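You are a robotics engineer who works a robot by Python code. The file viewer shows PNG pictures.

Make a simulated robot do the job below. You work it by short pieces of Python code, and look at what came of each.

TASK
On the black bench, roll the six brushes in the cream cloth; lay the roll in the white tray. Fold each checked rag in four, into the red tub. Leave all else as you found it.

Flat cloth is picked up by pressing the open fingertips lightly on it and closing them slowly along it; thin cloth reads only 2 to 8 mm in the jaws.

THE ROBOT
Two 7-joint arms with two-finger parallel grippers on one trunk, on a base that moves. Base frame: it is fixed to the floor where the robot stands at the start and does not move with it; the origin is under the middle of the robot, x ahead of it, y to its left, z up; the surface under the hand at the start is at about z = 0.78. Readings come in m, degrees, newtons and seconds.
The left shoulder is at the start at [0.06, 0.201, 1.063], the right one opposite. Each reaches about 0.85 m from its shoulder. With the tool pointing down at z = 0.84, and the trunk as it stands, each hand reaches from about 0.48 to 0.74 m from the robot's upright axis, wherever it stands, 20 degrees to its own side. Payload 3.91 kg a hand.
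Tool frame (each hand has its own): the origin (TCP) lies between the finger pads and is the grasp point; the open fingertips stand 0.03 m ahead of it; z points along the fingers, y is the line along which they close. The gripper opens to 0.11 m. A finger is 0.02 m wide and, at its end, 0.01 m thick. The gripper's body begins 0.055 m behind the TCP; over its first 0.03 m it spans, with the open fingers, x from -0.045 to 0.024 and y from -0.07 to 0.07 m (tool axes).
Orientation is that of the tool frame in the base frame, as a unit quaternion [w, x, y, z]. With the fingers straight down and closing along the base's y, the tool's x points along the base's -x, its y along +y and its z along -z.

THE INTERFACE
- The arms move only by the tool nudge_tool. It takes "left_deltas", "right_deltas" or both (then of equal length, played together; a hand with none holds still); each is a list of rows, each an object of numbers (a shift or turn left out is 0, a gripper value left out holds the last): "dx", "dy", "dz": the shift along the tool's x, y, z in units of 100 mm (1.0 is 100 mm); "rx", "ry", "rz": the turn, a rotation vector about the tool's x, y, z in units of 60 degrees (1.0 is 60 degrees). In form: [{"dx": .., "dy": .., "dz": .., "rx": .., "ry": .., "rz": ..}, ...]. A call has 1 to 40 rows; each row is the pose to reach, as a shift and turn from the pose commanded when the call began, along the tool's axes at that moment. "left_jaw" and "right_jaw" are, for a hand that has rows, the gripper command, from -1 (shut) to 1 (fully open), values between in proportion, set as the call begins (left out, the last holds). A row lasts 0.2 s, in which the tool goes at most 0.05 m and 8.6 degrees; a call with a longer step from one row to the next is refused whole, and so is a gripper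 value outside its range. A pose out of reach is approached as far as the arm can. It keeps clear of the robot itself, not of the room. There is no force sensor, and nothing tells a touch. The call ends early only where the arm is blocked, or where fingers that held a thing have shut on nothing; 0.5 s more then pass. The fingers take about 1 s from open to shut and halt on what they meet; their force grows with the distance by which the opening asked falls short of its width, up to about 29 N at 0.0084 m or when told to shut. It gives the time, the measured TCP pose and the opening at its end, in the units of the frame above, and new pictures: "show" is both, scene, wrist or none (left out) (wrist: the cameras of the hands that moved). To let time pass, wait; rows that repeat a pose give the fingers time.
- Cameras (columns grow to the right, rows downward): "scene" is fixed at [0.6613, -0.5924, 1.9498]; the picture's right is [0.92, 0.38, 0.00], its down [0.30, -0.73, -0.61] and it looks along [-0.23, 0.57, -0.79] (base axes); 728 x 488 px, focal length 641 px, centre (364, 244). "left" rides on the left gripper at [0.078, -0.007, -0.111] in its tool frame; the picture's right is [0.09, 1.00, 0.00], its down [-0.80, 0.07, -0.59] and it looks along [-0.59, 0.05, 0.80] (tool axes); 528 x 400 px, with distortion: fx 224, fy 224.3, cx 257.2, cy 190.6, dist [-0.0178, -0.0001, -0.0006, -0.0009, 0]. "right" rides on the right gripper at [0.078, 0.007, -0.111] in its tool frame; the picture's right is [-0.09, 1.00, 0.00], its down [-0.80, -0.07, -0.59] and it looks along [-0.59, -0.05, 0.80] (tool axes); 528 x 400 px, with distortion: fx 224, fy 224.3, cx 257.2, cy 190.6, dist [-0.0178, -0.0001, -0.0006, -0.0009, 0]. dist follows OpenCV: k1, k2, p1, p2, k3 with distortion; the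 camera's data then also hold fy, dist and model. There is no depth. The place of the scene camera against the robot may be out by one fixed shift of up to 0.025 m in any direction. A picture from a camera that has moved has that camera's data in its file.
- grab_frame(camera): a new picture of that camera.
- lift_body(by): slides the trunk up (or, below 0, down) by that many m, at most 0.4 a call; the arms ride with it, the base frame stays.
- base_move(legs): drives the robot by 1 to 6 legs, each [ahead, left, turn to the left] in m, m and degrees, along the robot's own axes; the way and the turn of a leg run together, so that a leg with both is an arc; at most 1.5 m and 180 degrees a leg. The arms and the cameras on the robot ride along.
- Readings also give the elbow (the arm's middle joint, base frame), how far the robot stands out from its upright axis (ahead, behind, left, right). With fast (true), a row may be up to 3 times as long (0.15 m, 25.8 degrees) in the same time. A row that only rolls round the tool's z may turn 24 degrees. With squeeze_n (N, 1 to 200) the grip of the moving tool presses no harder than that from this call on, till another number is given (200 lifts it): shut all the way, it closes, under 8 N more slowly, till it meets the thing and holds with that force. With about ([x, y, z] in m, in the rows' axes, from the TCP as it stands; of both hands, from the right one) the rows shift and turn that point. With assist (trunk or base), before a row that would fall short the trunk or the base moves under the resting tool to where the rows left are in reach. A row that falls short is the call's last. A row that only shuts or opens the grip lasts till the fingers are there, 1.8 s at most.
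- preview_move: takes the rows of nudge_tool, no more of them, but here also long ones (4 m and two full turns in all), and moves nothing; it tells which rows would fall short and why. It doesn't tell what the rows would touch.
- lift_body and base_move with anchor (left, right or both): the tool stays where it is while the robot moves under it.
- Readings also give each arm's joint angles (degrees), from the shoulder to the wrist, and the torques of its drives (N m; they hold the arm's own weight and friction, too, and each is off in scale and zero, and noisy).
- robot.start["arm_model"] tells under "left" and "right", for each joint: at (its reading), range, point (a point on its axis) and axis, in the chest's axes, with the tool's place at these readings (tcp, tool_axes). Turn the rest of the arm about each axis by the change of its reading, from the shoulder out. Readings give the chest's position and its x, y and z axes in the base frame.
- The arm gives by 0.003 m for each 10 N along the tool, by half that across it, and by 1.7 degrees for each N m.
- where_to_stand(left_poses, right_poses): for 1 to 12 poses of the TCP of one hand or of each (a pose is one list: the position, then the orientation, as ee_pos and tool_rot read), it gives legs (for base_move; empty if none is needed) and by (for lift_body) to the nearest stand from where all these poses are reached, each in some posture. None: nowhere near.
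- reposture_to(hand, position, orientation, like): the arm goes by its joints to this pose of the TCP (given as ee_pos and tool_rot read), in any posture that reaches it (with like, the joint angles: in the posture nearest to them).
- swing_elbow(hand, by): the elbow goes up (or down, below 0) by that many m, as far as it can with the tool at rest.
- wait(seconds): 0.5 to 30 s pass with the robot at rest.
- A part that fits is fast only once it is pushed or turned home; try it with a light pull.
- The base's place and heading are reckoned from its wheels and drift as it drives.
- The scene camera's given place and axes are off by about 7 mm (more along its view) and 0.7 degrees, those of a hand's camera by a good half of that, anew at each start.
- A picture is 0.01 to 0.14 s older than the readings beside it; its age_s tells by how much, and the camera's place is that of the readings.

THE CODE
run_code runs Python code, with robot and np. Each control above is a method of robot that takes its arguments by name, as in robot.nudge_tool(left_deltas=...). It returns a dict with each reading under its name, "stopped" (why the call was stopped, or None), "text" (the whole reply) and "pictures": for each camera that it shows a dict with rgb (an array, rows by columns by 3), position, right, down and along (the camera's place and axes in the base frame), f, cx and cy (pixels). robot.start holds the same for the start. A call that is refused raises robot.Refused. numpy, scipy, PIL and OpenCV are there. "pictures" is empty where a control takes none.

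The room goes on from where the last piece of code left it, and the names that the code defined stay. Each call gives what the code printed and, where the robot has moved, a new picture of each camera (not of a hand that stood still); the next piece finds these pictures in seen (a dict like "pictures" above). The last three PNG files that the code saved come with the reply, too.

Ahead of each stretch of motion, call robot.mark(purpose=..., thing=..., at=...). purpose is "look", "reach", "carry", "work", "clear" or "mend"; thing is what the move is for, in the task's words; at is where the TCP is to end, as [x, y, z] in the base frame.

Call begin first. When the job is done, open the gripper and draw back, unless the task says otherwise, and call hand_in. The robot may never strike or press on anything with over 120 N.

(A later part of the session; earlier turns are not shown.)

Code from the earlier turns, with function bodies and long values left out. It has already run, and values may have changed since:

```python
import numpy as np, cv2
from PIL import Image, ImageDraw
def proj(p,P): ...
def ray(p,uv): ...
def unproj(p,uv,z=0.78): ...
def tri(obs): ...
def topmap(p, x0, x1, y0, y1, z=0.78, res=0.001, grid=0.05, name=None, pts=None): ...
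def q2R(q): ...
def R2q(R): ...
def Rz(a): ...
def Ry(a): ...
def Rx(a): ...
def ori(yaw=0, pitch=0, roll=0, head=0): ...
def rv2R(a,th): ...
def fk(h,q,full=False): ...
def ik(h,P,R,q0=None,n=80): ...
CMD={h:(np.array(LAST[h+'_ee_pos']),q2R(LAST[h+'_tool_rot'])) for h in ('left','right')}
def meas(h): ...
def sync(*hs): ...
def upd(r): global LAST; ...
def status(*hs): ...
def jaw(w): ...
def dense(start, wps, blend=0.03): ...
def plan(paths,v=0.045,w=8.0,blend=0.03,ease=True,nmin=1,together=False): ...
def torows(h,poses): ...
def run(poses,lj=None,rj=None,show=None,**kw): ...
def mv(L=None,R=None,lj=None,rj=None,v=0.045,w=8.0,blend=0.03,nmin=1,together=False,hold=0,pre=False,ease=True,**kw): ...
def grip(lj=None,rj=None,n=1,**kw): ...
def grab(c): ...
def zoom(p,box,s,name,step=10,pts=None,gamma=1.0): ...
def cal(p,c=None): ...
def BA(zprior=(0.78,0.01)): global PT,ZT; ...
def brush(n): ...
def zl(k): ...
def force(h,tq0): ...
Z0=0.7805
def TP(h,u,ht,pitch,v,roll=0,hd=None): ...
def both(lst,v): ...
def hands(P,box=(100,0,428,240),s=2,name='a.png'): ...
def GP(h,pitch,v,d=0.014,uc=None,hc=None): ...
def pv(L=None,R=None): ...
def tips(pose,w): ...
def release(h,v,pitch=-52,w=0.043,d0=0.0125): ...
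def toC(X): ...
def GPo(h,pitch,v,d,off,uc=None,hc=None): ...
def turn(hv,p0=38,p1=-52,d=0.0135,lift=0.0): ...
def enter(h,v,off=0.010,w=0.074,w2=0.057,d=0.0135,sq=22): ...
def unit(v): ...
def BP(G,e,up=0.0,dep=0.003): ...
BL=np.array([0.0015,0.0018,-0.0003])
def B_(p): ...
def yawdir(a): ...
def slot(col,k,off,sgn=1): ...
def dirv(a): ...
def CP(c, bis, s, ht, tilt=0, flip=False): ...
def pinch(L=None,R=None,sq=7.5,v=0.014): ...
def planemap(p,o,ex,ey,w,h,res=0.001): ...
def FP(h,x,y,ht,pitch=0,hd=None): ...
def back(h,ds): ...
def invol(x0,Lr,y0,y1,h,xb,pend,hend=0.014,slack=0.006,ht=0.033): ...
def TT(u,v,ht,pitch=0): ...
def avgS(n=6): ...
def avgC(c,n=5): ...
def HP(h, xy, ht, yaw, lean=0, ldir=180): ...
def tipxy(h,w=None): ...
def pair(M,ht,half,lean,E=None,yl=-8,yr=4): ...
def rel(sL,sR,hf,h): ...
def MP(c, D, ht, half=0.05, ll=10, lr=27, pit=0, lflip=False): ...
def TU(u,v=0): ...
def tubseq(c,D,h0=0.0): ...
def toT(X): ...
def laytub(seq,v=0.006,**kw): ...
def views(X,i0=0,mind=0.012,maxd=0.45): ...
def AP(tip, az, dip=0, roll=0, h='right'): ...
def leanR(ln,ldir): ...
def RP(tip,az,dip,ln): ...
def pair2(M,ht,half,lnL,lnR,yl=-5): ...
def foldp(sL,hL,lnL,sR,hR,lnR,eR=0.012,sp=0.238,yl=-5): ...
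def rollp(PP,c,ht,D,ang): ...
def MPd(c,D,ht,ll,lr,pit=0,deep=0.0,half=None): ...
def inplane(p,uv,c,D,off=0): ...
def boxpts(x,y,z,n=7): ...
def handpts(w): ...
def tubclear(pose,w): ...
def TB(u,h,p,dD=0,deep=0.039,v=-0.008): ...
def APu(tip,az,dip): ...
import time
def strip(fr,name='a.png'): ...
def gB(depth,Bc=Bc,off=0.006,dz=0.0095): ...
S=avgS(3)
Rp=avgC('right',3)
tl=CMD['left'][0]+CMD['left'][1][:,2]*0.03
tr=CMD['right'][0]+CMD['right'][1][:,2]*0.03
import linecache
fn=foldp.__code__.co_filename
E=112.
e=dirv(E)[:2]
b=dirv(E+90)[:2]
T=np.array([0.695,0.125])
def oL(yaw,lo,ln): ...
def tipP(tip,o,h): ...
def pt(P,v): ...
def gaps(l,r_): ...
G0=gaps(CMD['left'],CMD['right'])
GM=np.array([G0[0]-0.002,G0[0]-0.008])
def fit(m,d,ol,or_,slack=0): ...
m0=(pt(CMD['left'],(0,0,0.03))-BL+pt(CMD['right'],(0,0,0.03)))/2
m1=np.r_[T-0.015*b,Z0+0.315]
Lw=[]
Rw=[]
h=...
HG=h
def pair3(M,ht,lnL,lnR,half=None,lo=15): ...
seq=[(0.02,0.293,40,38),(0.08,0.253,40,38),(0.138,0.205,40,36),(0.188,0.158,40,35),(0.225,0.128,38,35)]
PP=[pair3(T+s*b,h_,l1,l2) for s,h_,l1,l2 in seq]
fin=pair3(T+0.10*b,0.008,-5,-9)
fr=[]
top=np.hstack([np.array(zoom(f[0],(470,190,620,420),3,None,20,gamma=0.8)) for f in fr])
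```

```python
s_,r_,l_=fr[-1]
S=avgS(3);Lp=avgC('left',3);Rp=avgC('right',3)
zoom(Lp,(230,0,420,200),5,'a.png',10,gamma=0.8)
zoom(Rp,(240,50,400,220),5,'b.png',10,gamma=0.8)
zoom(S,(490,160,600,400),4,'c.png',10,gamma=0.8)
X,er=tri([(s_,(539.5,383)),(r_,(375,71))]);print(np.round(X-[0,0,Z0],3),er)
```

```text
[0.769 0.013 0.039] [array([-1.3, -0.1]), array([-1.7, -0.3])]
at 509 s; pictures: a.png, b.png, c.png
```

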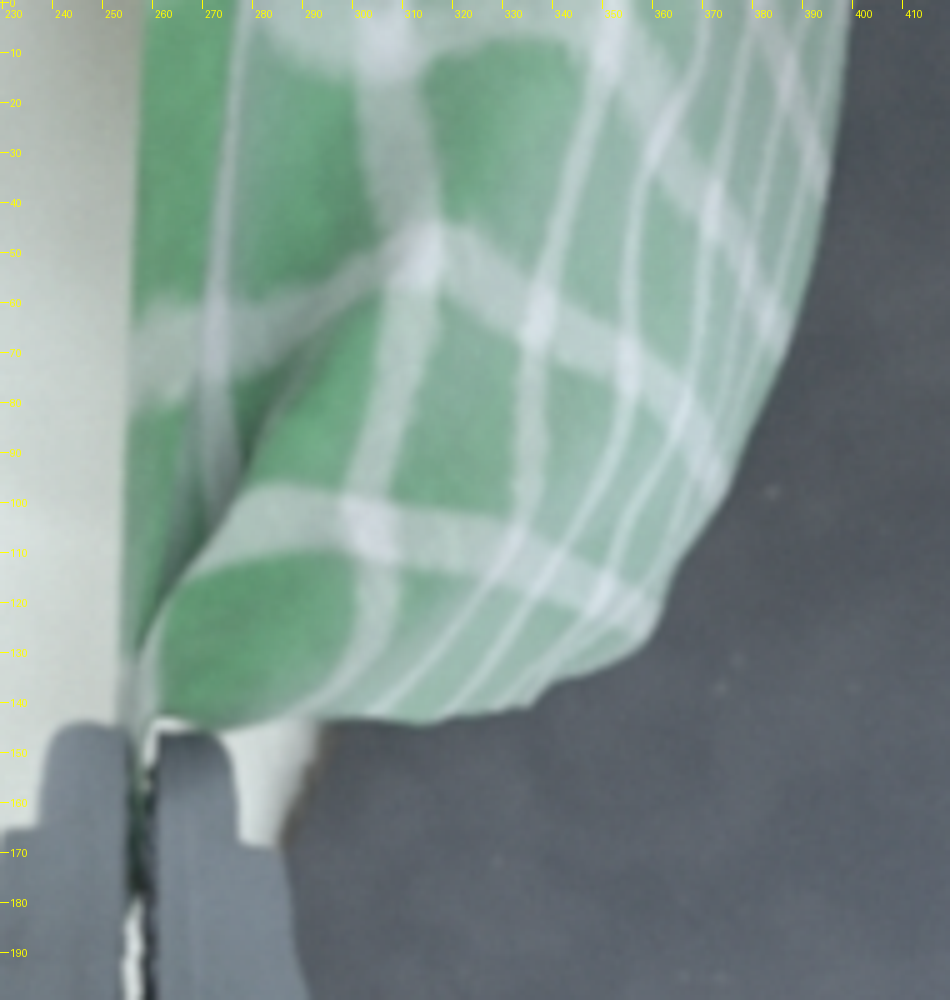

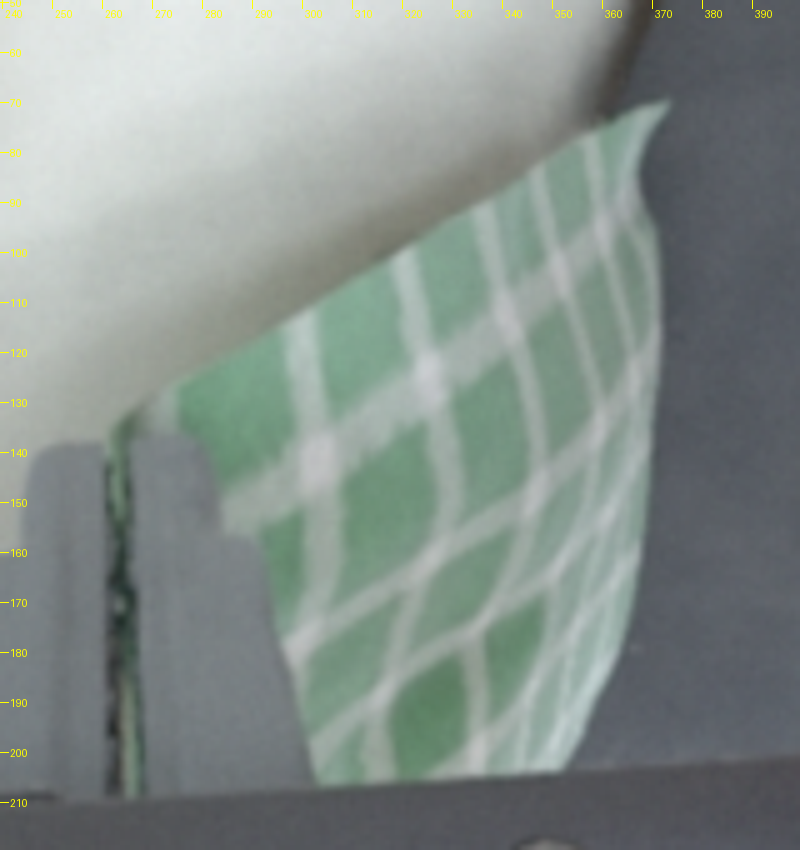

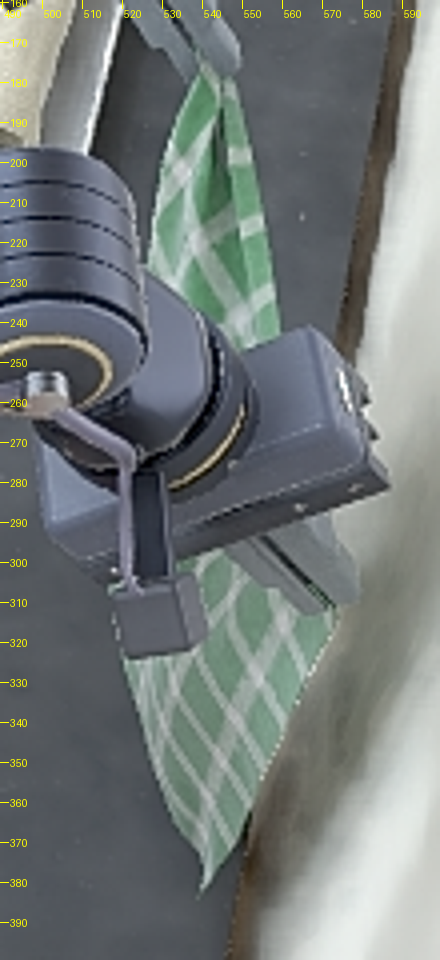

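```python
for z in (0.04,0.06):
    for uv in [(399,0),(394,35),(385,68),(373,98),(358,125),(345,133),(335,140)]:
        X=unproj(Lp,uv,Z0+z);q=X[:2]-T;print(z,uv,np.round(X,3),'e %.3f s %.3f'%(q@e,q@b))
for uv in [(373,70),(367,85),(372,110),(368,160),(364,180),(352,203)]:
    X=unproj(Rp,uv,Z0+0.04);q=X[:2]-T;print(uv,np.round(X,3),'e %.3f s %.3f'%(q@e,q@b),proj(S,X))
```

```text
0.04 (399, 0) [0.725 0.089 0.82 ] e -0.045 s -0.015
0.04 (394, 35) [0.706 0.125 0.82 ] e -0.004 s -0.010
0.04 (385, 68) [0.691 0.164 0.82 ] e 0.038 s -0.011
0.04 (373, 98) [0.682 0.205 0.82 ] e 0.079 s -0.017
0.04 (358, 125) [0.678 0.248 0.82 ] e 0.120 s -0.030
0.04 (345, 133) [0.689 0.269 0.82 ] e 0.136 s -0.048
0.04 (335, 140) [0.697 0.287 0.82 ] e 0.150 s -0.062
0.06 (399, 0) [0.718 0.094 0.84 ] e -0.037 s -0.010
0.06 (394, 35) [0.7   0.129 0.84 ] e 0.002 s -0.006
0.06 (385, 68) [0.686 0.165 0.84 ] e 0.041 s -0.007
0.06 (373, 98) [0.677 0.204 0.84 ] e 0.080 s -0.013
0.06 (358, 125) [0.673 0.245 0.84 ] e 0.120 s -0.025
0.06 (345, 133) [0.683 0.265 0.84 ] e 0.134 s -0.042
0.06 (335, 140) [0.691 0.283 0.84 ] e 0.148 s -0.055
(373, 70) [0.77  0.012 0.82 ] e -0.133 s -0.027 [538.58867854 383.21705978]
(367, 85) [0.766 0.033 0.82 ] e -0.112 s -0.032 [539.30897924 373.12276628]
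(372, 110) [0.739 0.061 0.82 ] e -0.076 s -0.017 [528.9397321  355.97361654]
(368, 160) [0.696 0.138 0.82 ] e 0.012 s -0.006 [517.18973342 316.72998028]
(364, 180) [0.679 0.178 0.82 ] e 0.055 s -0.005 [513.77717088 298.49109208]
(352, 203) [0.666 0.242 0.82 ] e 0.119 s -0.017 [515.75235157 273.00094807]
at 509 s; pictures: none, as the robot has not moved
```

```python
HG=0.1335
seq=[(0.025,0.30,40,38),(0.088,0.262,40,38),(0.15,0.213,40,36),(0.203,0.166,40,35),(0.245,0.137,38,35)]
PP=[pair3(T+s*b,h_,l1,l2) for s,h_,l1,l2 in seq]
Lw=[p[0] for p in PP];Rw=[p[1] for p in PP]
r=mv(L=Lw,R=Rw,v=0.036,together=True,pre=True,blend=0.015)
if 'every row' in r['text']:
    robot.mark(purpose='work',thing='green checked rag',at=[float(v) for v in Rw[-1][0]])
    mv(L=Lw,R=Rw,v=0.036,together=True,blend=0.015)
    status()
    S=avgS(3);Lp=avgC('left',2);Rp=avgC('right',2)
    topmap(S,0.40,0.78,-0.14,0.34,z=0.781,res=0.0005,name='a.png',grid=0.02)
```

```text
10 rows: every row is in reach
left pos [0.3996 0.1584 0.94  ] err mm [-0.3 -0.9 -0. ] rot err 0.2 w 0.002 q [-57.5, 21.0, -64.4, 151.7, -8.0, -23.7, 110.4] tq [-0.78, -2.44, -1.48, -4.0, 0.17, -0.5, 0.02]
right pos [ 0.503  -0.097   0.9418] err mm [ 0.4 -0.7 -0.3] rot err 0.1 w 0.002 q [-50.1, 36.4, -32.1, 122.7, -2.8, -2.1, -87.8] tq [-2.81, -9.31, -1.52, -4.52, -0.02, -0.58, -0.06]
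t 512.2 stopped None chest [0.0477, -0.0518, 1.0629]
at 512 s; pictures: scene, right, left, a.png
```

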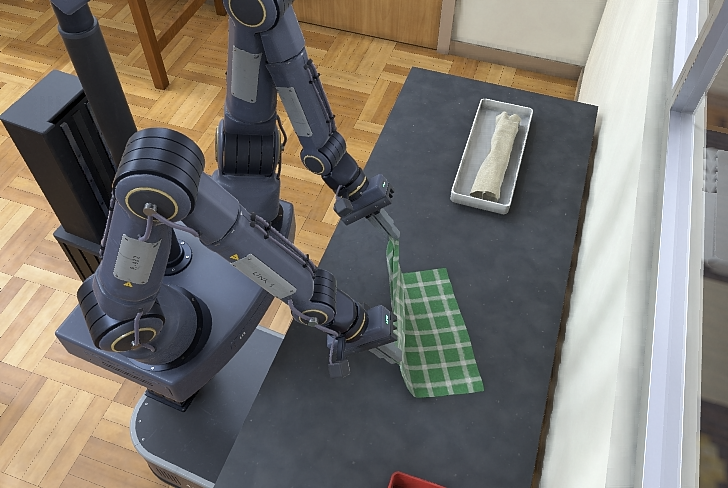

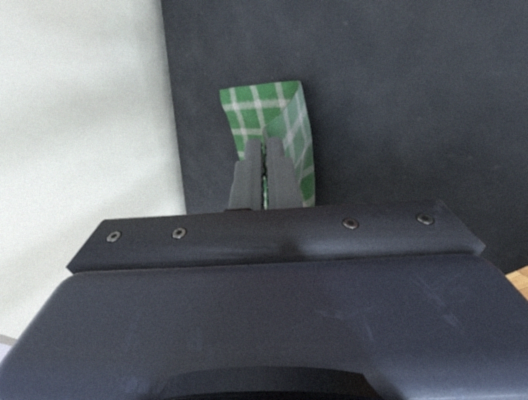

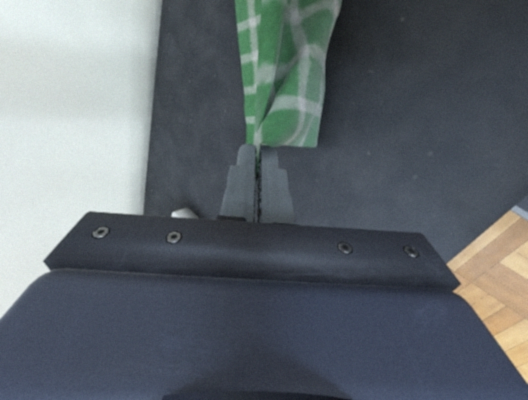

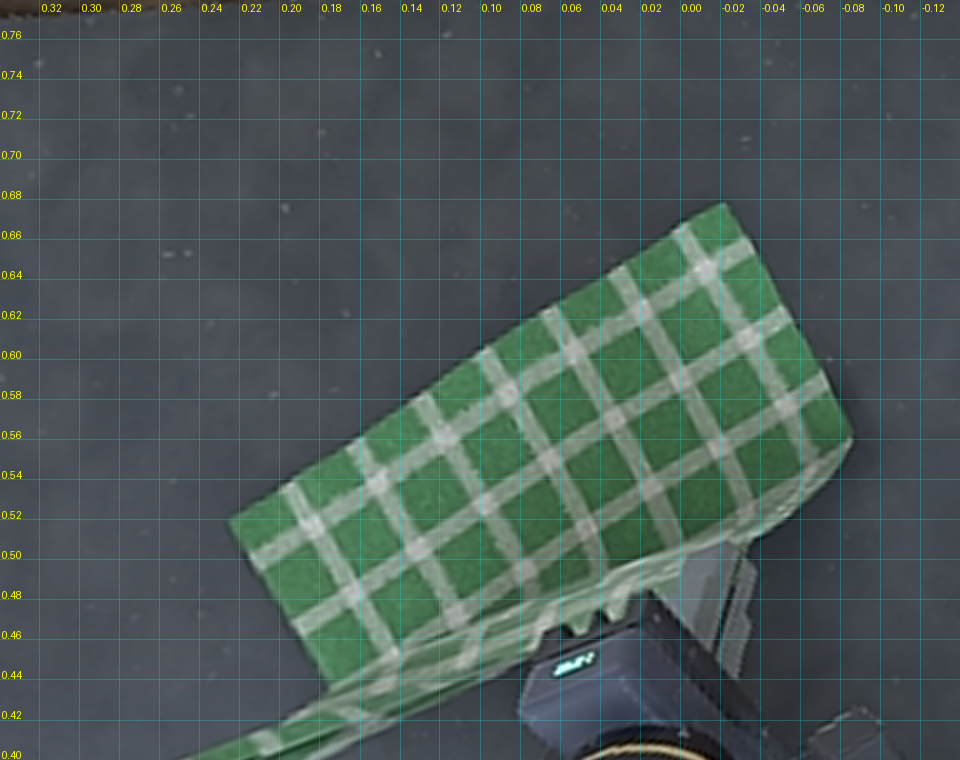

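```python
CR=np.array([0.678,-0.023]);CL=np.array([0.518,0.226])
E=float(np.degrees(np.arctan2(*(CL-CR)[::-1])));e=dirv(E)[:2];b=dirv(E+90)[:2];print(E,np.linalg.norm(CL-CR))
def fold3(sL,hL,lnL,sR,hR,lnR,eR=0.010,sp=0.265,lo=14,dE=0):
    return tipP(np.r_[CR+(eR+sp)*e+sL*b,Z0+hL],oL(E+dE,lo,lnL),'left'),tipP(np.r_[CR+eR*e+sR*b,Z0+hR],RP((0,0,0),E+dE,90,lnR)[1],'right')
seq=[(0.105,0.11,26,0.125,0.11,24,0.018,0.264,14,-5),(0.07,0.072,11,0.076,0.072,10,0.012,0.265,14,-1),(0.039,0.034,-2,0.04,0.034,-3),(0.022,0.009,-9,0.022,0.008,-9)]
PP=[fold3(*s) for s in seq]
Lw=[p[0] for p in PP];Rw=[p[1] for p in PP]
r=mv(L=Lw,R=Rw,v=0.018,together=True,pre=True,blend=0.015)
if 'every row' in r['text']:
    robot.mark(purpose='work',thing='green checked rag',at=[float(v) for v in Rw[-1][0]])
    mv(L=Lw,R=Rw,v=0.018,together=True,blend=0.015)
    status()
    S=avgS(3);Lp=avgC('left',2);Rp=avgC('right',2)
    topmap(S,0.36,0.74,-0.14,0.30,z=0.784,res=0.0005,name='a.png',grid=0.02)
    hands({'left':Lp,'right':Rp},(100,0,428,240),2,'c.png')
```

```text
122.72359497313764 0.2959746610775997
13 rows: every row is in reach
left pos [0.5126 0.2069 0.8181] err mm [0.4 0.1 0.1] rot err 0.4 w 0.002 q [13.8, 43.5, -5.6, 99.7, 1.4, 35.2, 105.1] tq [-3.1, -11.58, 1.15, -3.75, -0.05, 0.06, 0.06]
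right pos [ 0.6595 -0.0238  0.8185] err mm [ 0.8 -0.6  0.4] rot err 0.3 w 0.002 q [-25.2, 88.5, -17.6, 28.2, -2.1, 80.2, -99.0] tq [-5.53, -21.26, -1.05, -5.97, -0.36, 0.17, -0.08]
t 516.1 stopped None chest [0.049, -0.0511, 1.0634]
at 516 s; pictures: scene, right, left, a.png, c.png
```

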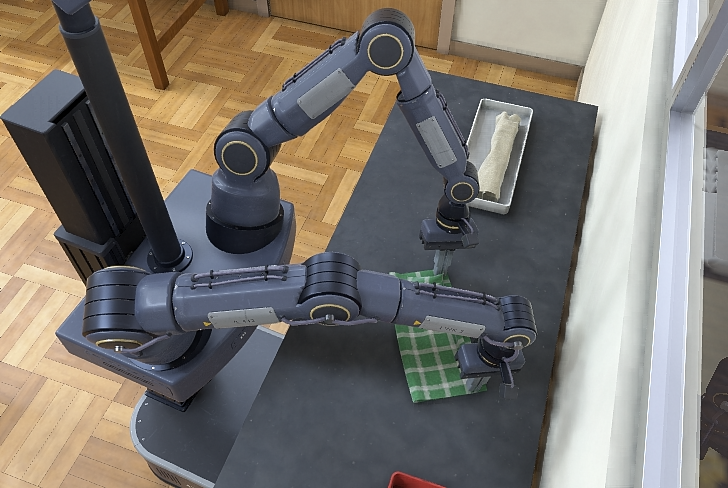

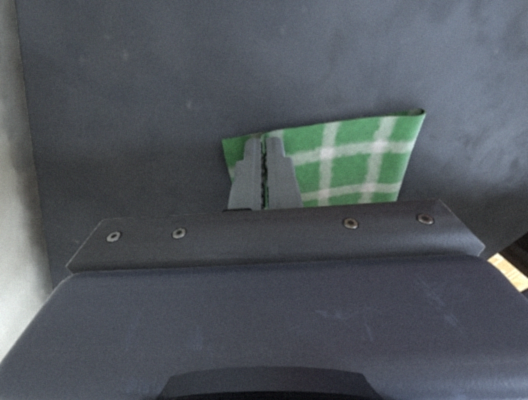

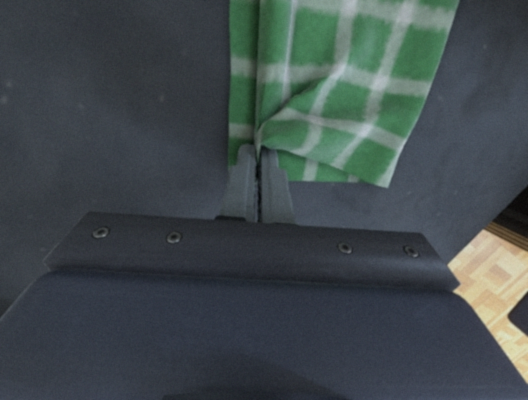

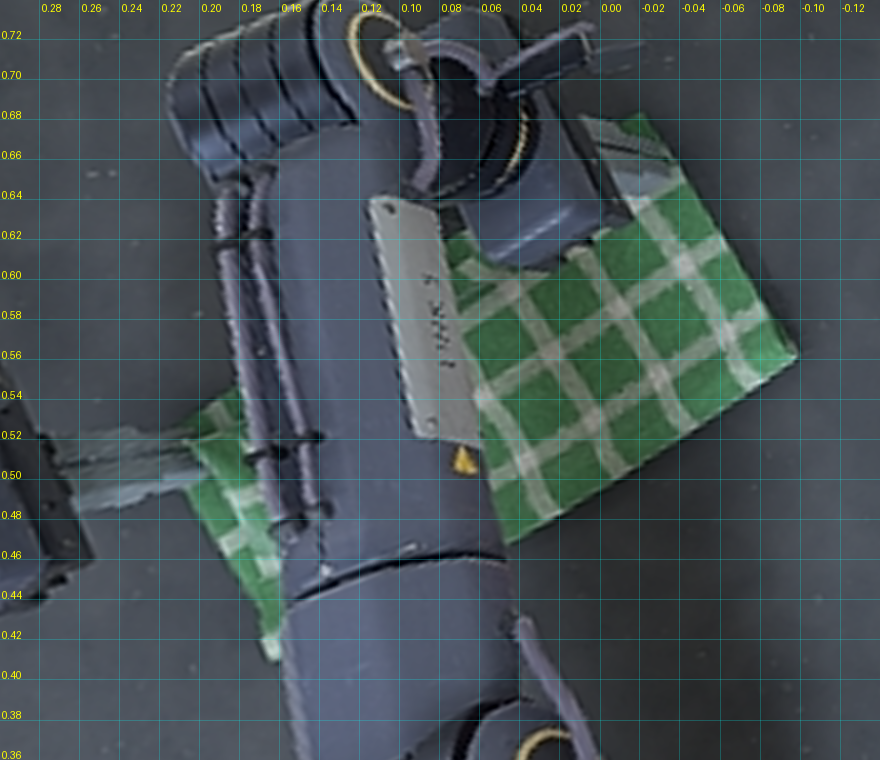

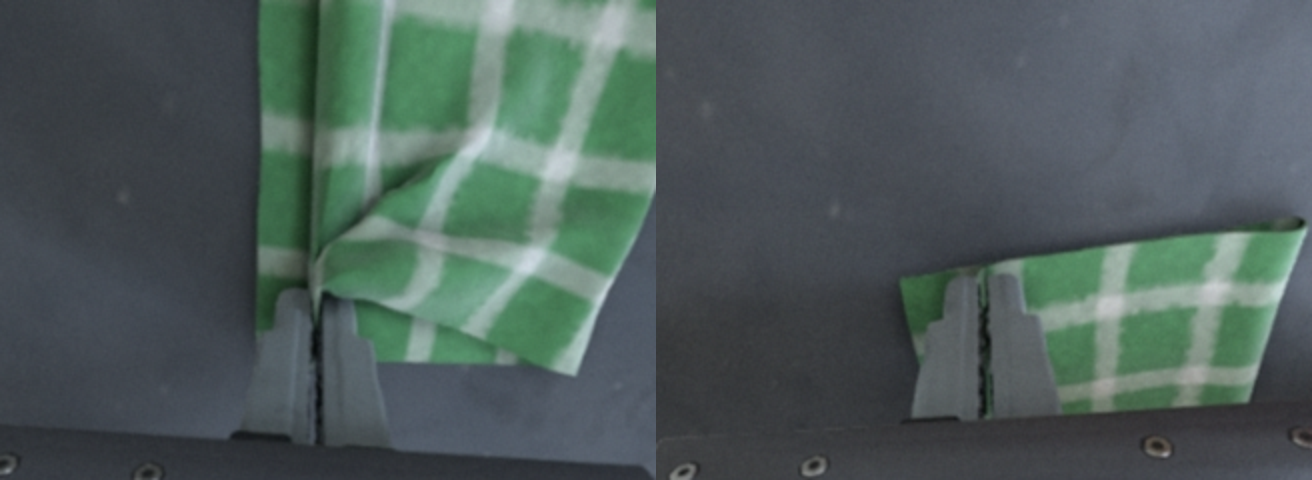

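```python
Lp=avgC('left',4)
zoom(Lp,(215,40,415,210),5,'a.png',10,gamma=0.7)
def toF(X): q=np.asarray(X)[:2]-CR;return np.round([q@e,q@b],3)
for n,uv,z in [('low side edge',(290,181),0.781),('low side edge',(345,182),0.781),('fold end',(388,187),0.79),('low far edge',(229,100),0.781),('low far edge',(229,160),0.781),('up side edge',(300,153),0.787),('up side edge',(275,147),0.79),('top edge',(258,100),0.80),('top edge',(259,20),0.80)]:
    print(n,toF(unproj(Lp,uv,z)))
print(toF(pt(meas('left'),(0,0,0.03))),toF(pt(meas('right'),(0,0,0.03))))
```

```text
low side edge [0.297 0.049]
low side edge [0.297 0.096]
fold end [0.297 0.131]
low far edge [ 0.242 -0.001]
low far edge [0.282 0.   ]
up side edge [0.273 0.051]
up side edge [0.269 0.031]
top edge [0.24  0.015]
top edge [0.201 0.012]
[0.275 0.019] [0.009 0.021]
at 516 s; pictures: a.png
```

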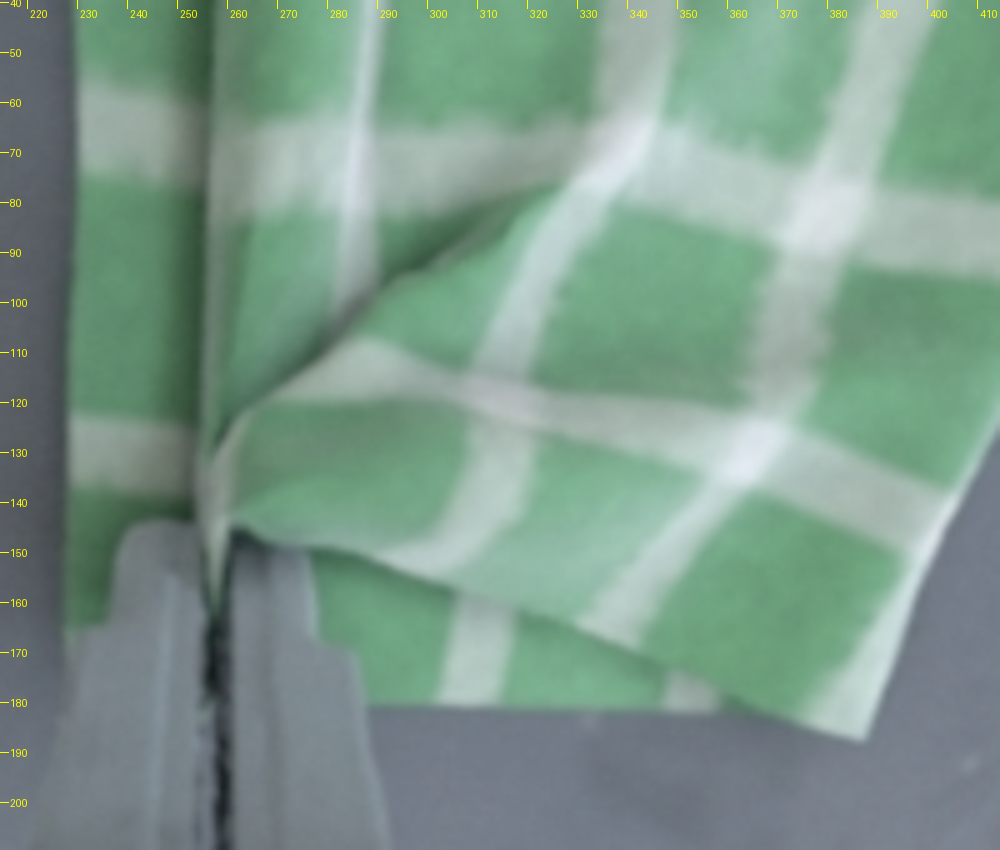

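```python
g=fold3(0.021,0.008,-9,0.022,0.008,-9,sp=0.268,lo=-8)[0]
robot.mark(purpose='work',thing='green checked rag',at=[float(v) for v in g[0]])
r=mv(L=[g],w=6)
status('left')
Lp=avgC('left',3)
zoom(Lp,(215,60,415,215),5,'a.png',10,gamma=0.7)
```

```text
left pos [0.5189 0.1994 0.8176] err mm [ 1.2 -0.9  0.1] rot err 0.3 w 0.002 q [-6.5, 51.6, -20.6, 91.6, -9.3, 48.0, 123.6] tq [-3.19, -12.69, -2.1, -3.88, -0.63, 0.55, 0.06]
t 517.6 stopped None chest [0.0495, -0.0515, 1.0633]
at 518 s; pictures: scene, left, a.png
```

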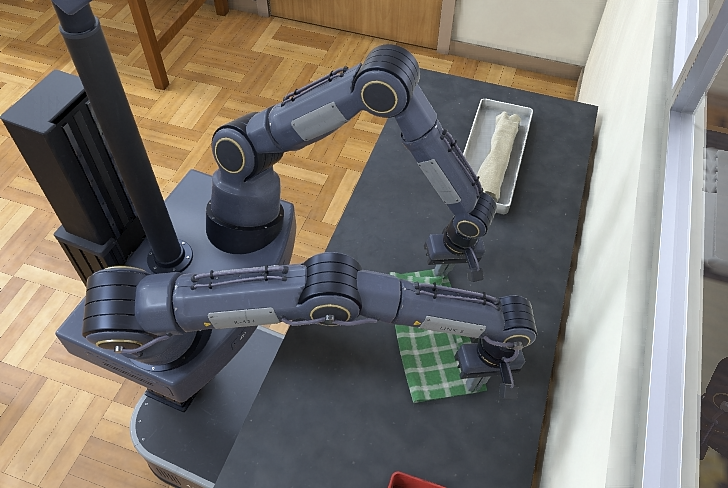

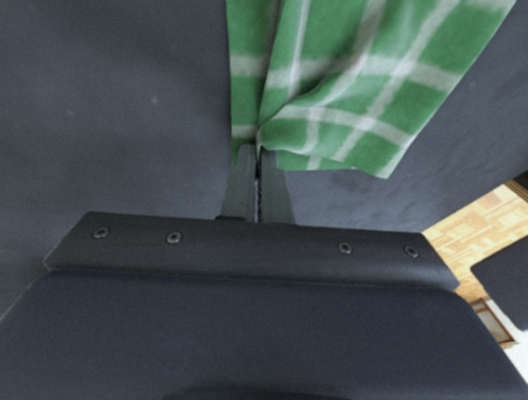

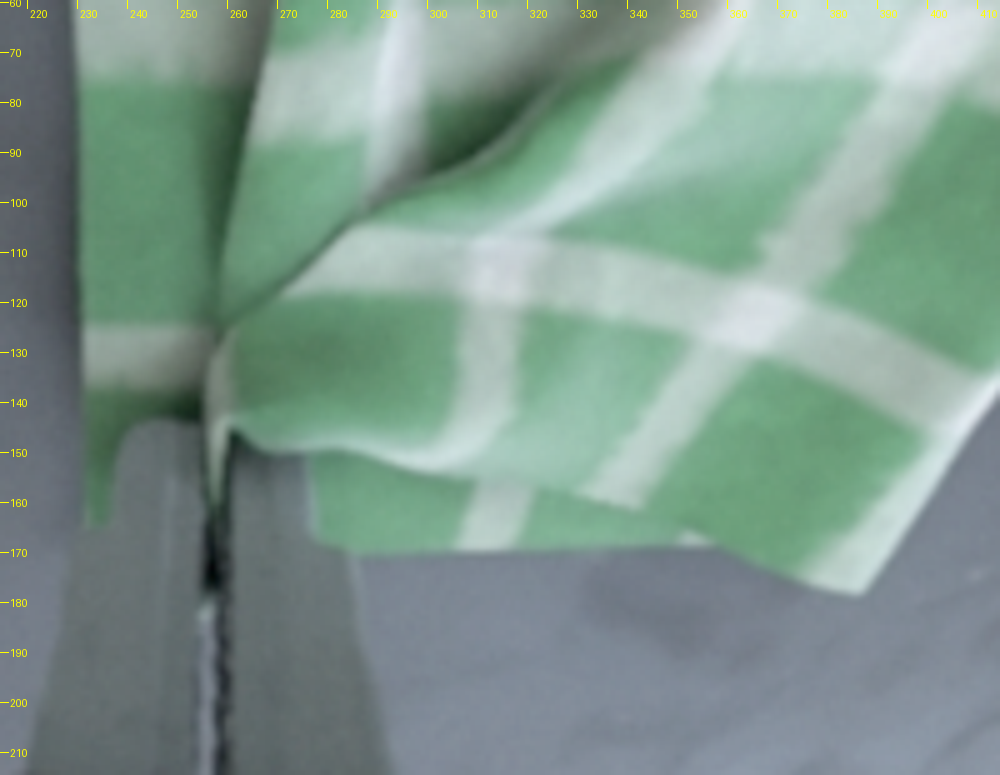

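```python
def f4(s,h,ln,sp,lo,eR=0.010): return fold3(s,h,ln,s,h,ln,eR=eR,sp=sp,lo=lo)
rows=[f4(0.021,0.007,-9,0.268,-8),f4(0.019,0.007,-9,0.268,-8),f4(0.012,0.008,-9,0.271,-8),f4(0.002,0.012,-6,0.275,-7),f4(-0.008,0.02,-2,0.278,-5),f4(-0.008,0.038,2,0.276,-2),f4(0.008,0.058,6,0.265,2,0.015),f4(0.03,0.075,8,0.245,5,0.025)]
robot.mark(purpose='clear',thing='green checked rag',at=[float(v) for v in rows[-1][1][0]])
run({'left':[r_[0] for r_ in rows],'right':[r_[1] for r_ in rows]},lj=0.05,rj=0.05,squeeze_n=200)
status()
S=avgS(3);Lp=avgC('left',3);Rp=avgC('right',3)
topmap(S,0.36,0.74,-0.14,0.30,z=0.784,res=0.0005,name='a.png',grid=0.02)
topmap(Lp,0.36,0.74,-0.14,0.30,z=0.784,res=0.0005,name='b.png',grid=0.02)
topmap(Rp,0.36,0.74,-0.14,0.30,z=0.784,res=0.0005,name='c.png',grid=0.02)
```

```text
left pos [0.5036 0.1891 0.8847] err mm [ 0.2 -0.6 -0.1] rot err 0.2 w 0.0495 q [-15.4, 33.8, -25.7, 112.5, -12.5, 25.1, 127.1] tq [-3.37, -9.93, 0.44, -5.59, -0.07, -0.2, 0.08]
right pos [ 0.6369 -0.0213  0.8851] err mm [ 0.5 -1.6 -0.1] rot err 0.3 w 0.0499 q [-31.7, 65.7, -16.6, 64.4, -2.5, 50.9, -98.0] tq [-6.15, -18.32, -0.12, -6.04, -0.07, -0.22, -0.01]
t 519.6 stopped None chest [0.0488, -0.0515, 1.0633]
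at 520 s; pictures: scene, right, left, a.png, b.png, c.png
```

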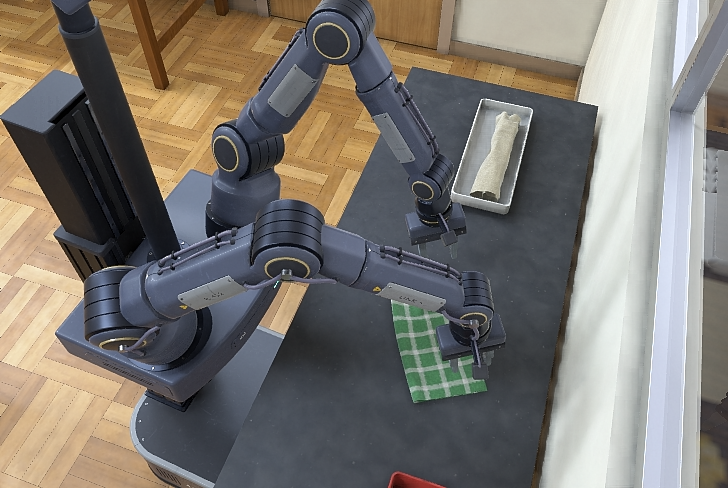

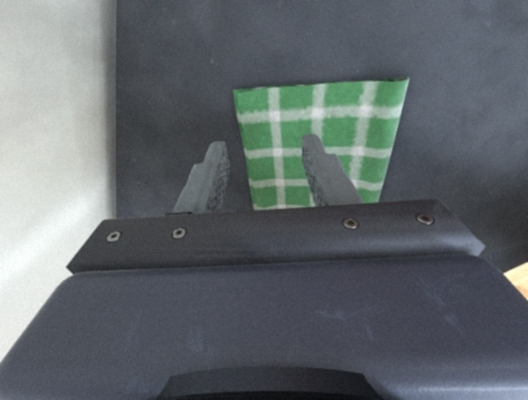

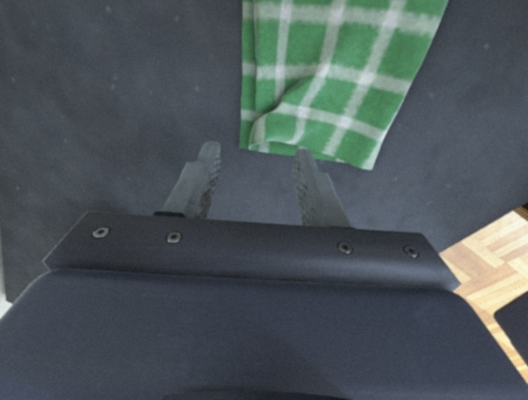

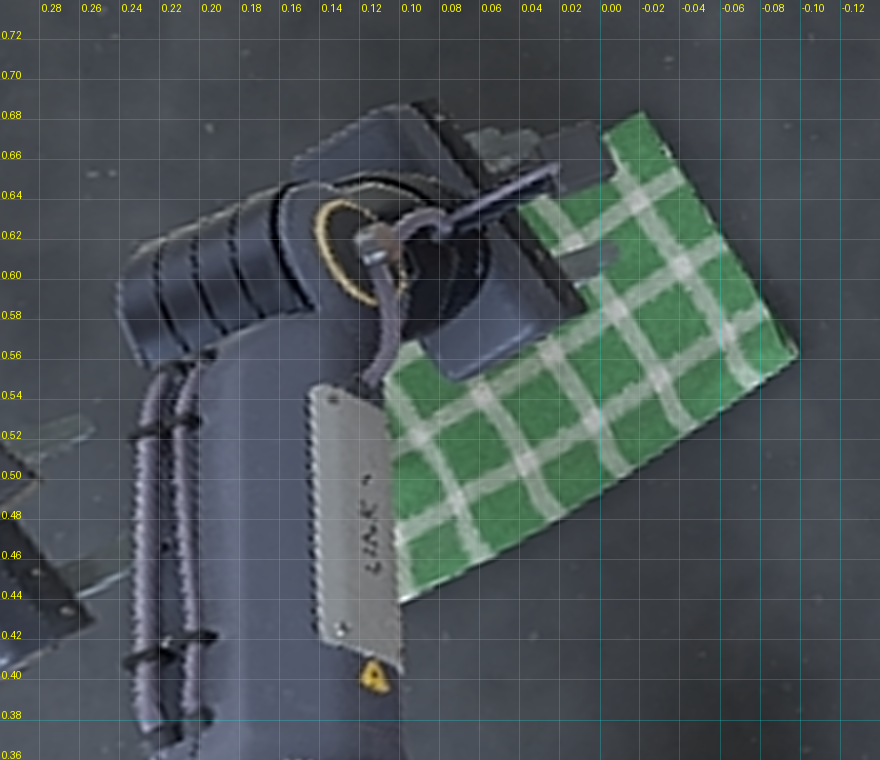

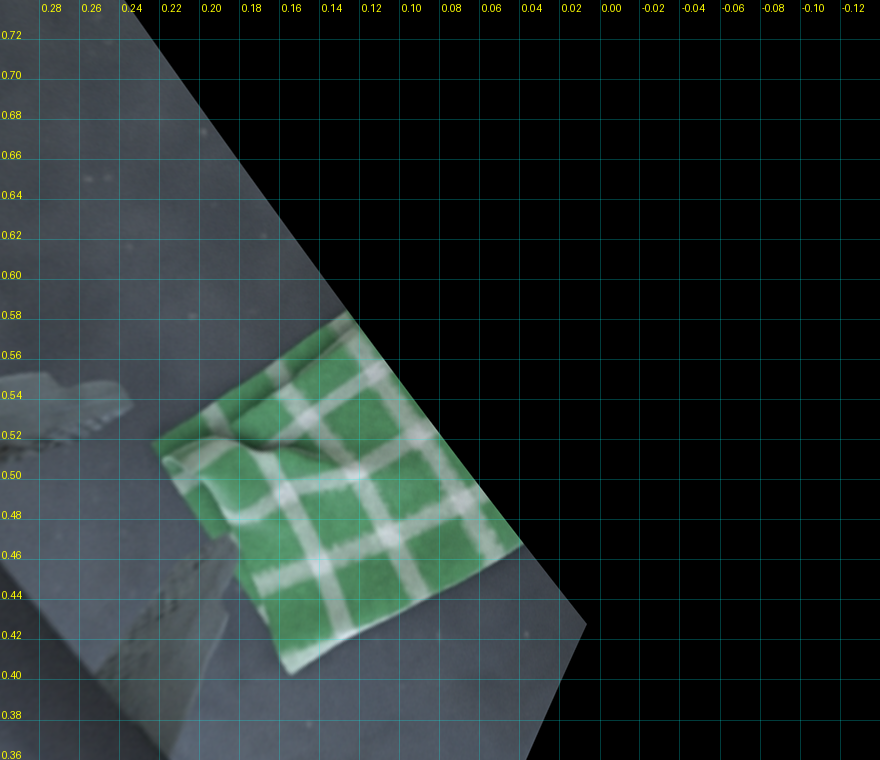

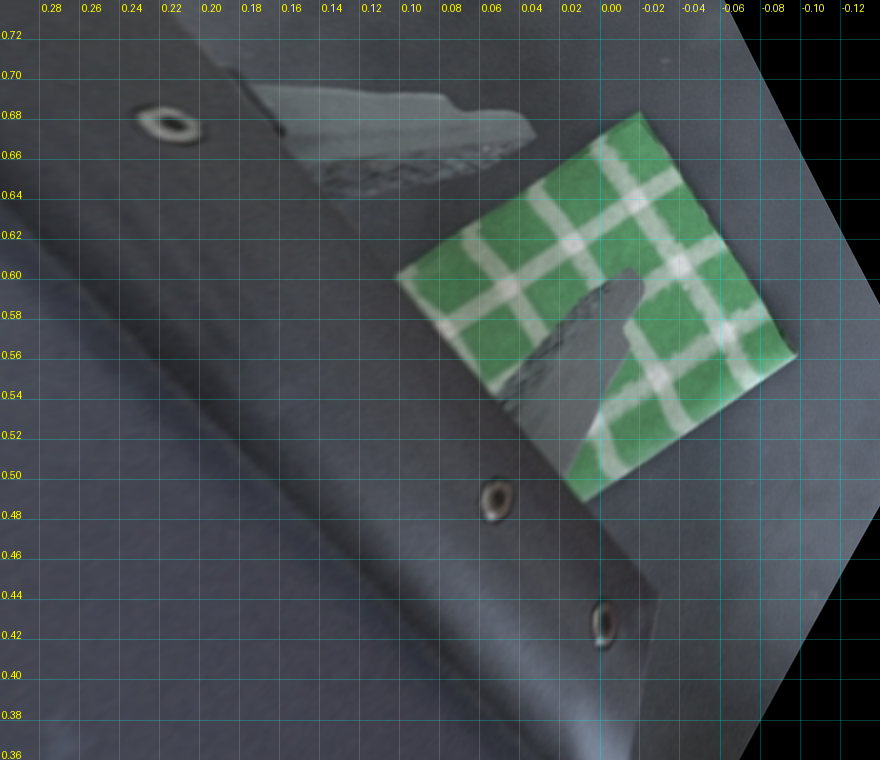

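```python
Lp=avgC('left',6)
zoom(Lp,(225,60,385,185),7,'a.png',10,gamma=0.7)
for n,p_,uv,z in [('fold L',Lp,(372,169),0.79),('fold mid',Lp,(447,0),0.79),('far L',Lp,(240,149),0.781),('far mid',Lp,(243,0),0.781),('up far mid',Lp,(253,0),0.785),('far R',Rp,(233,90),0.784),('fold R',Rp,(409,79),0.79),('fold mid',Rp,(378,202),0.79),('far mid',Rp,(253,209),0.784)]:
    print(n,toF(unproj(p_,uv,z)))
```

```text
fold L [0.295 0.133]
fold mid [0.166 0.14 ]
far L [0.297 0.001]
far mid [ 0.176 -0.003]
up far mid [0.176 0.006]
far R [-0.    -0.007]
fold R [-0.002  0.136]
fold mid [0.124 0.14 ]
far mid [ 0.145 -0.005]
at 520 s; pictures: a.png
```

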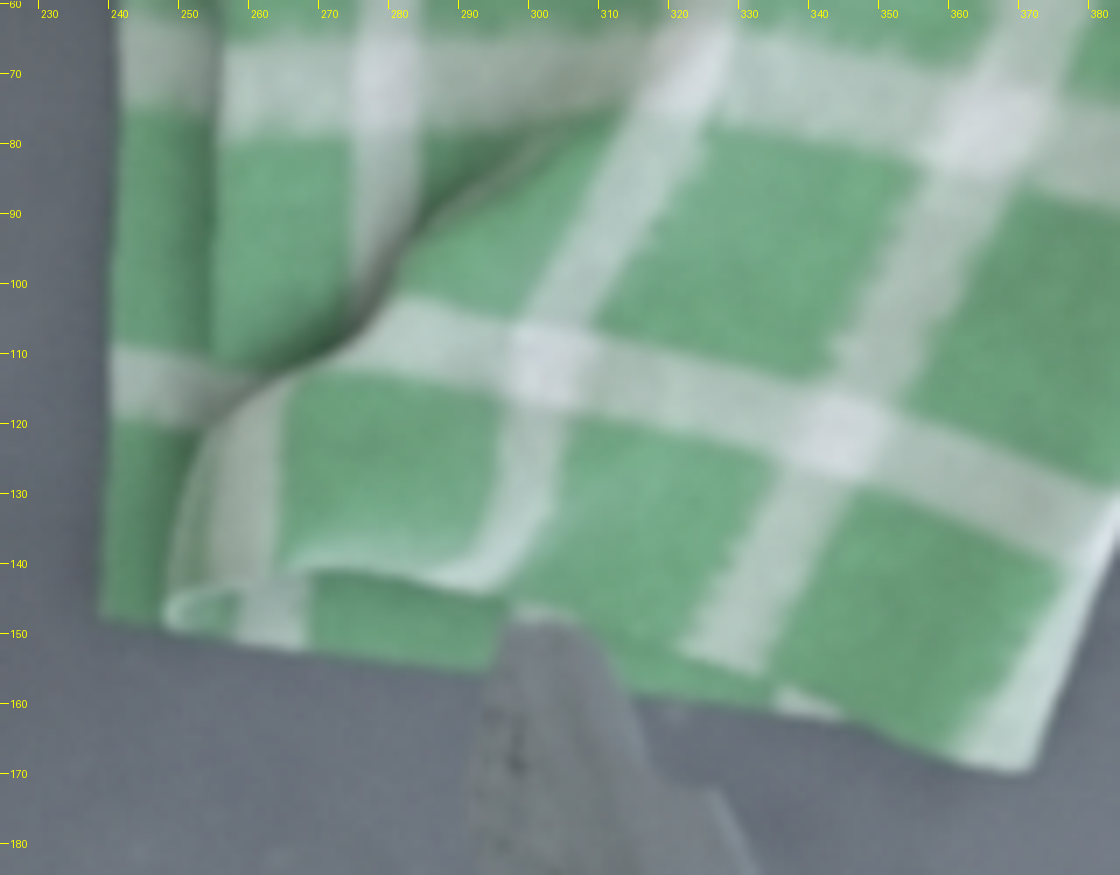

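```python
from scipy.spatial import cKDTree
cG=CR+0.147*e+0.071*b;DG=E-90-0.5;HF=0.05
a=MP(cG,DG,0.045,HF+0.004,11,25);a2=MP(cG,DG,0.022,HF,11,25);c_=MP(cG,DG,0.0,HF,11,25)
Lw=[HP('left',(0.555,0.175),0.075,62,7,30),a[0],a2[0]];Rw=[HP('right',(0.545,-0.025),0.075,66,18,212),a[1],a2[1]]
ps=plan({'left':Lw,'right':Rw},0.03,8.3,0.015,True,1,True)
def hh(l,r_,w=0.06):
    A=l[0]+handpts(w)@l[1].T;B=r_[0]+handpts(w)@r_[1].T;return cKDTree(A).query(B)[0].min()
print(cG,[round(hh(l,r_),3) for l,r_ in zip(ps['left'],ps['right'])])
ok=pv(L=Lw+[c_[0]],R=Rw+[c_[1]])
if ok and min(hh(l,r_) for l,r_ in zip(ps['left'],ps['right']))>0.012:
    robot.mark(purpose='reach',thing='green checked rag',at=[float(v) for v in c_[1][0]])
    mv(L=Lw,R=Rw,together=True,lj=0.06,rj=0.06,v=0.03,w=8.3,blend=0.015)
    status()
    S=avgS(3);Lp=avgC('left',2);Rp=avgC('right',2)
    pts=tipxy('left')+tipxy('right')
    topmap(S,0.36,0.74,-0.14,0.30,z=0.784,res=0.0005,name='a.png',grid=0.02,pts=pts)
    topmap(Lp,0.42,0.68,-0.04,0.20,z=0.784,res=0.0004,name='b.png',grid=0.02,pts=pts)
```

```text
[0.53880227 0.06228771] [np.float64(0.101), np.float64(0.093), np.float64(0.087), np.float64(0.082), np.float64(0.079), np.float64(0.077), np.float64(0.077), np.float64(0.076), np.float64(0.066), np.float64(0.051), np.float64(0.042), np.float64(0.039), np.float64(0.037), np.float64(0.034)]
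every row is in reach
left pos [0.5872 0.0934 0.8335] err mm [ 1.3 -0.4  0.1] rot err 0.1 w 0.0597 q [1.9, 57.9, 7.0, 76.3, -23.2, 58.2, 51.1] tq [-4.45, -14.57, 3.65, -5.9, 0.2, 0.16, -0.02]
right pos [0.4863 0.0283 0.8337] err mm [ 0.5 -1.3  0.2] rot err 0.3 w 0.0601 q [-53.3, 61.4, -23.2, 106.6, 36.2, 2.9, -28.5] tq [-3.83, -14.79, -1.26, -3.39, -0.01, -0.43, -0.05]
t 523.4 stopped None chest [0.0489, -0.0514, 1.0633]
at 523 s; pictures: scene, right, left, a.png, b.png
```

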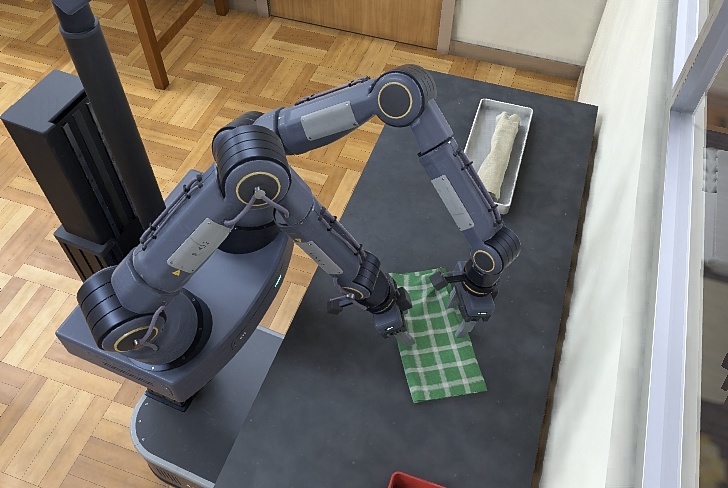

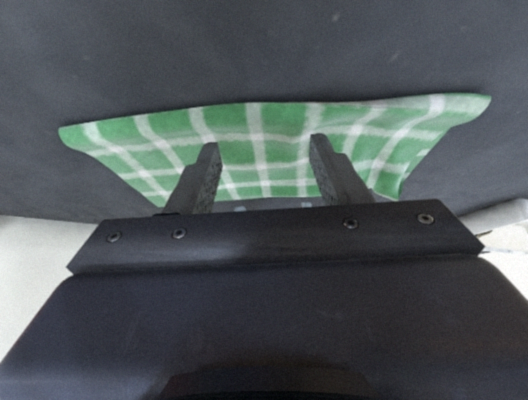

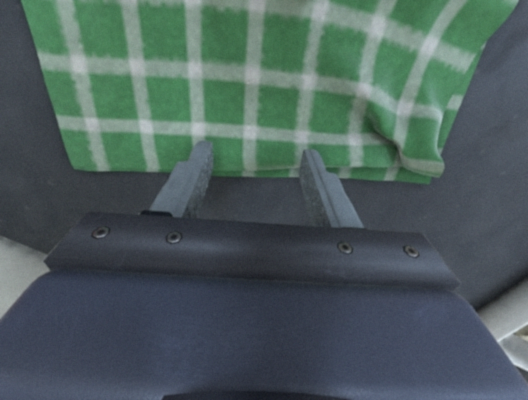

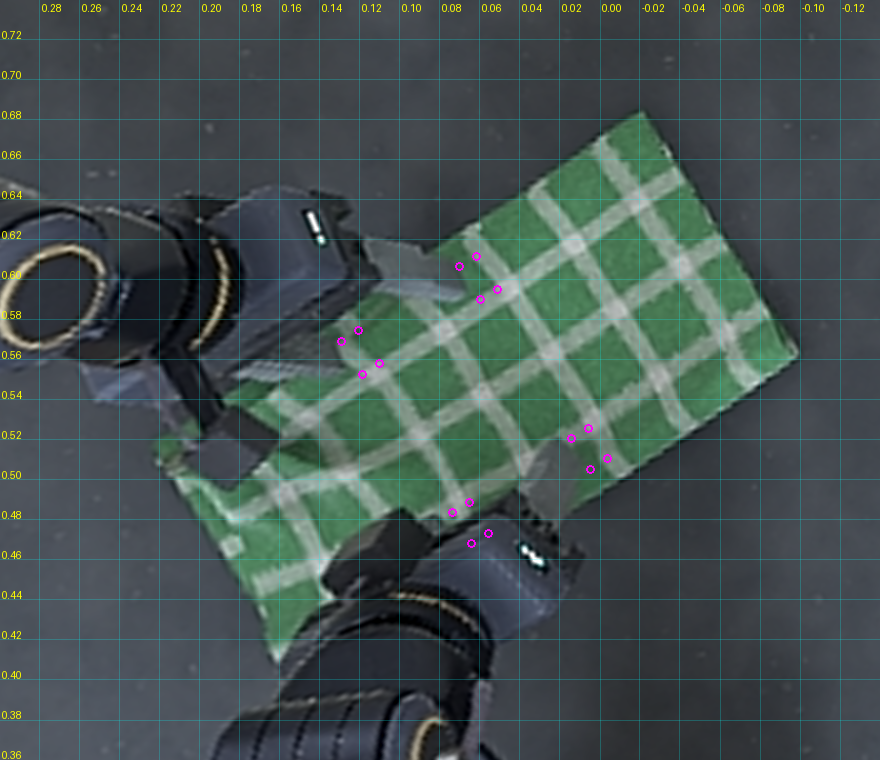

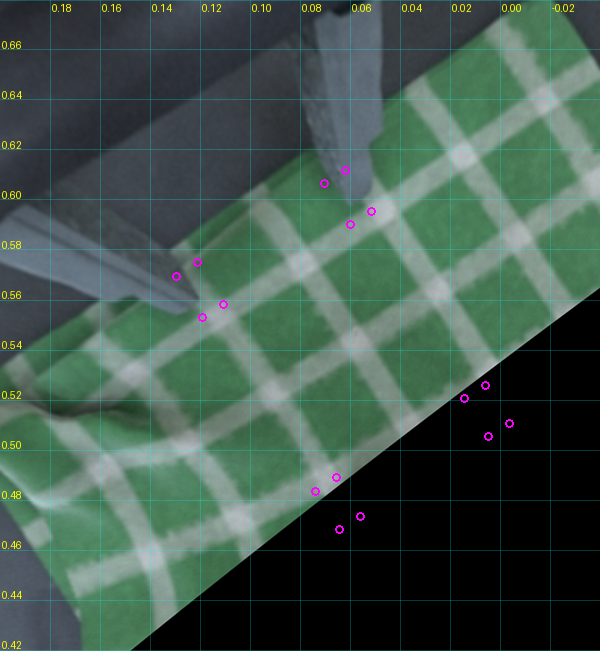

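```python
mv(L=[MP(cG,DG,0.0,HF,11,25)[0]],R=[MP(cG,DG,-0.0012,HF,11,25)[1]],v=0.01)
status()
Lp=avgC('left',2);Rp=avgC('right',2)
hands({'left':Lp,'right':Rp},(60,40,468,230),2,'c.png')
```

```text
left pos [0.5871 0.0934 0.8133] err mm [ 1.2 -0.4  1.9] rot err 0.3 w 0.0597 q [2.3, 60.2, 6.3, 75.9, -23.5, 56.1, 50.9] tq [-3.92, -13.11, 2.89, -5.36, 0.03, -0.08, -0.05]
right pos [0.4865 0.0284 0.8122] err mm [ 0.7 -1.2  1.9] rot err 0.3 w 0.0601 q [-50.1, 64.1, -20.1, 105.9, 35.5, -0.7, -28.9] tq [-3.52, -13.2, -0.44, -2.65, -0.04, 0.0, -0.06]
t 524.6 stopped None chest [0.0484, -0.0516, 1.0635]
at 525 s; pictures: scene, right, left, c.png
```

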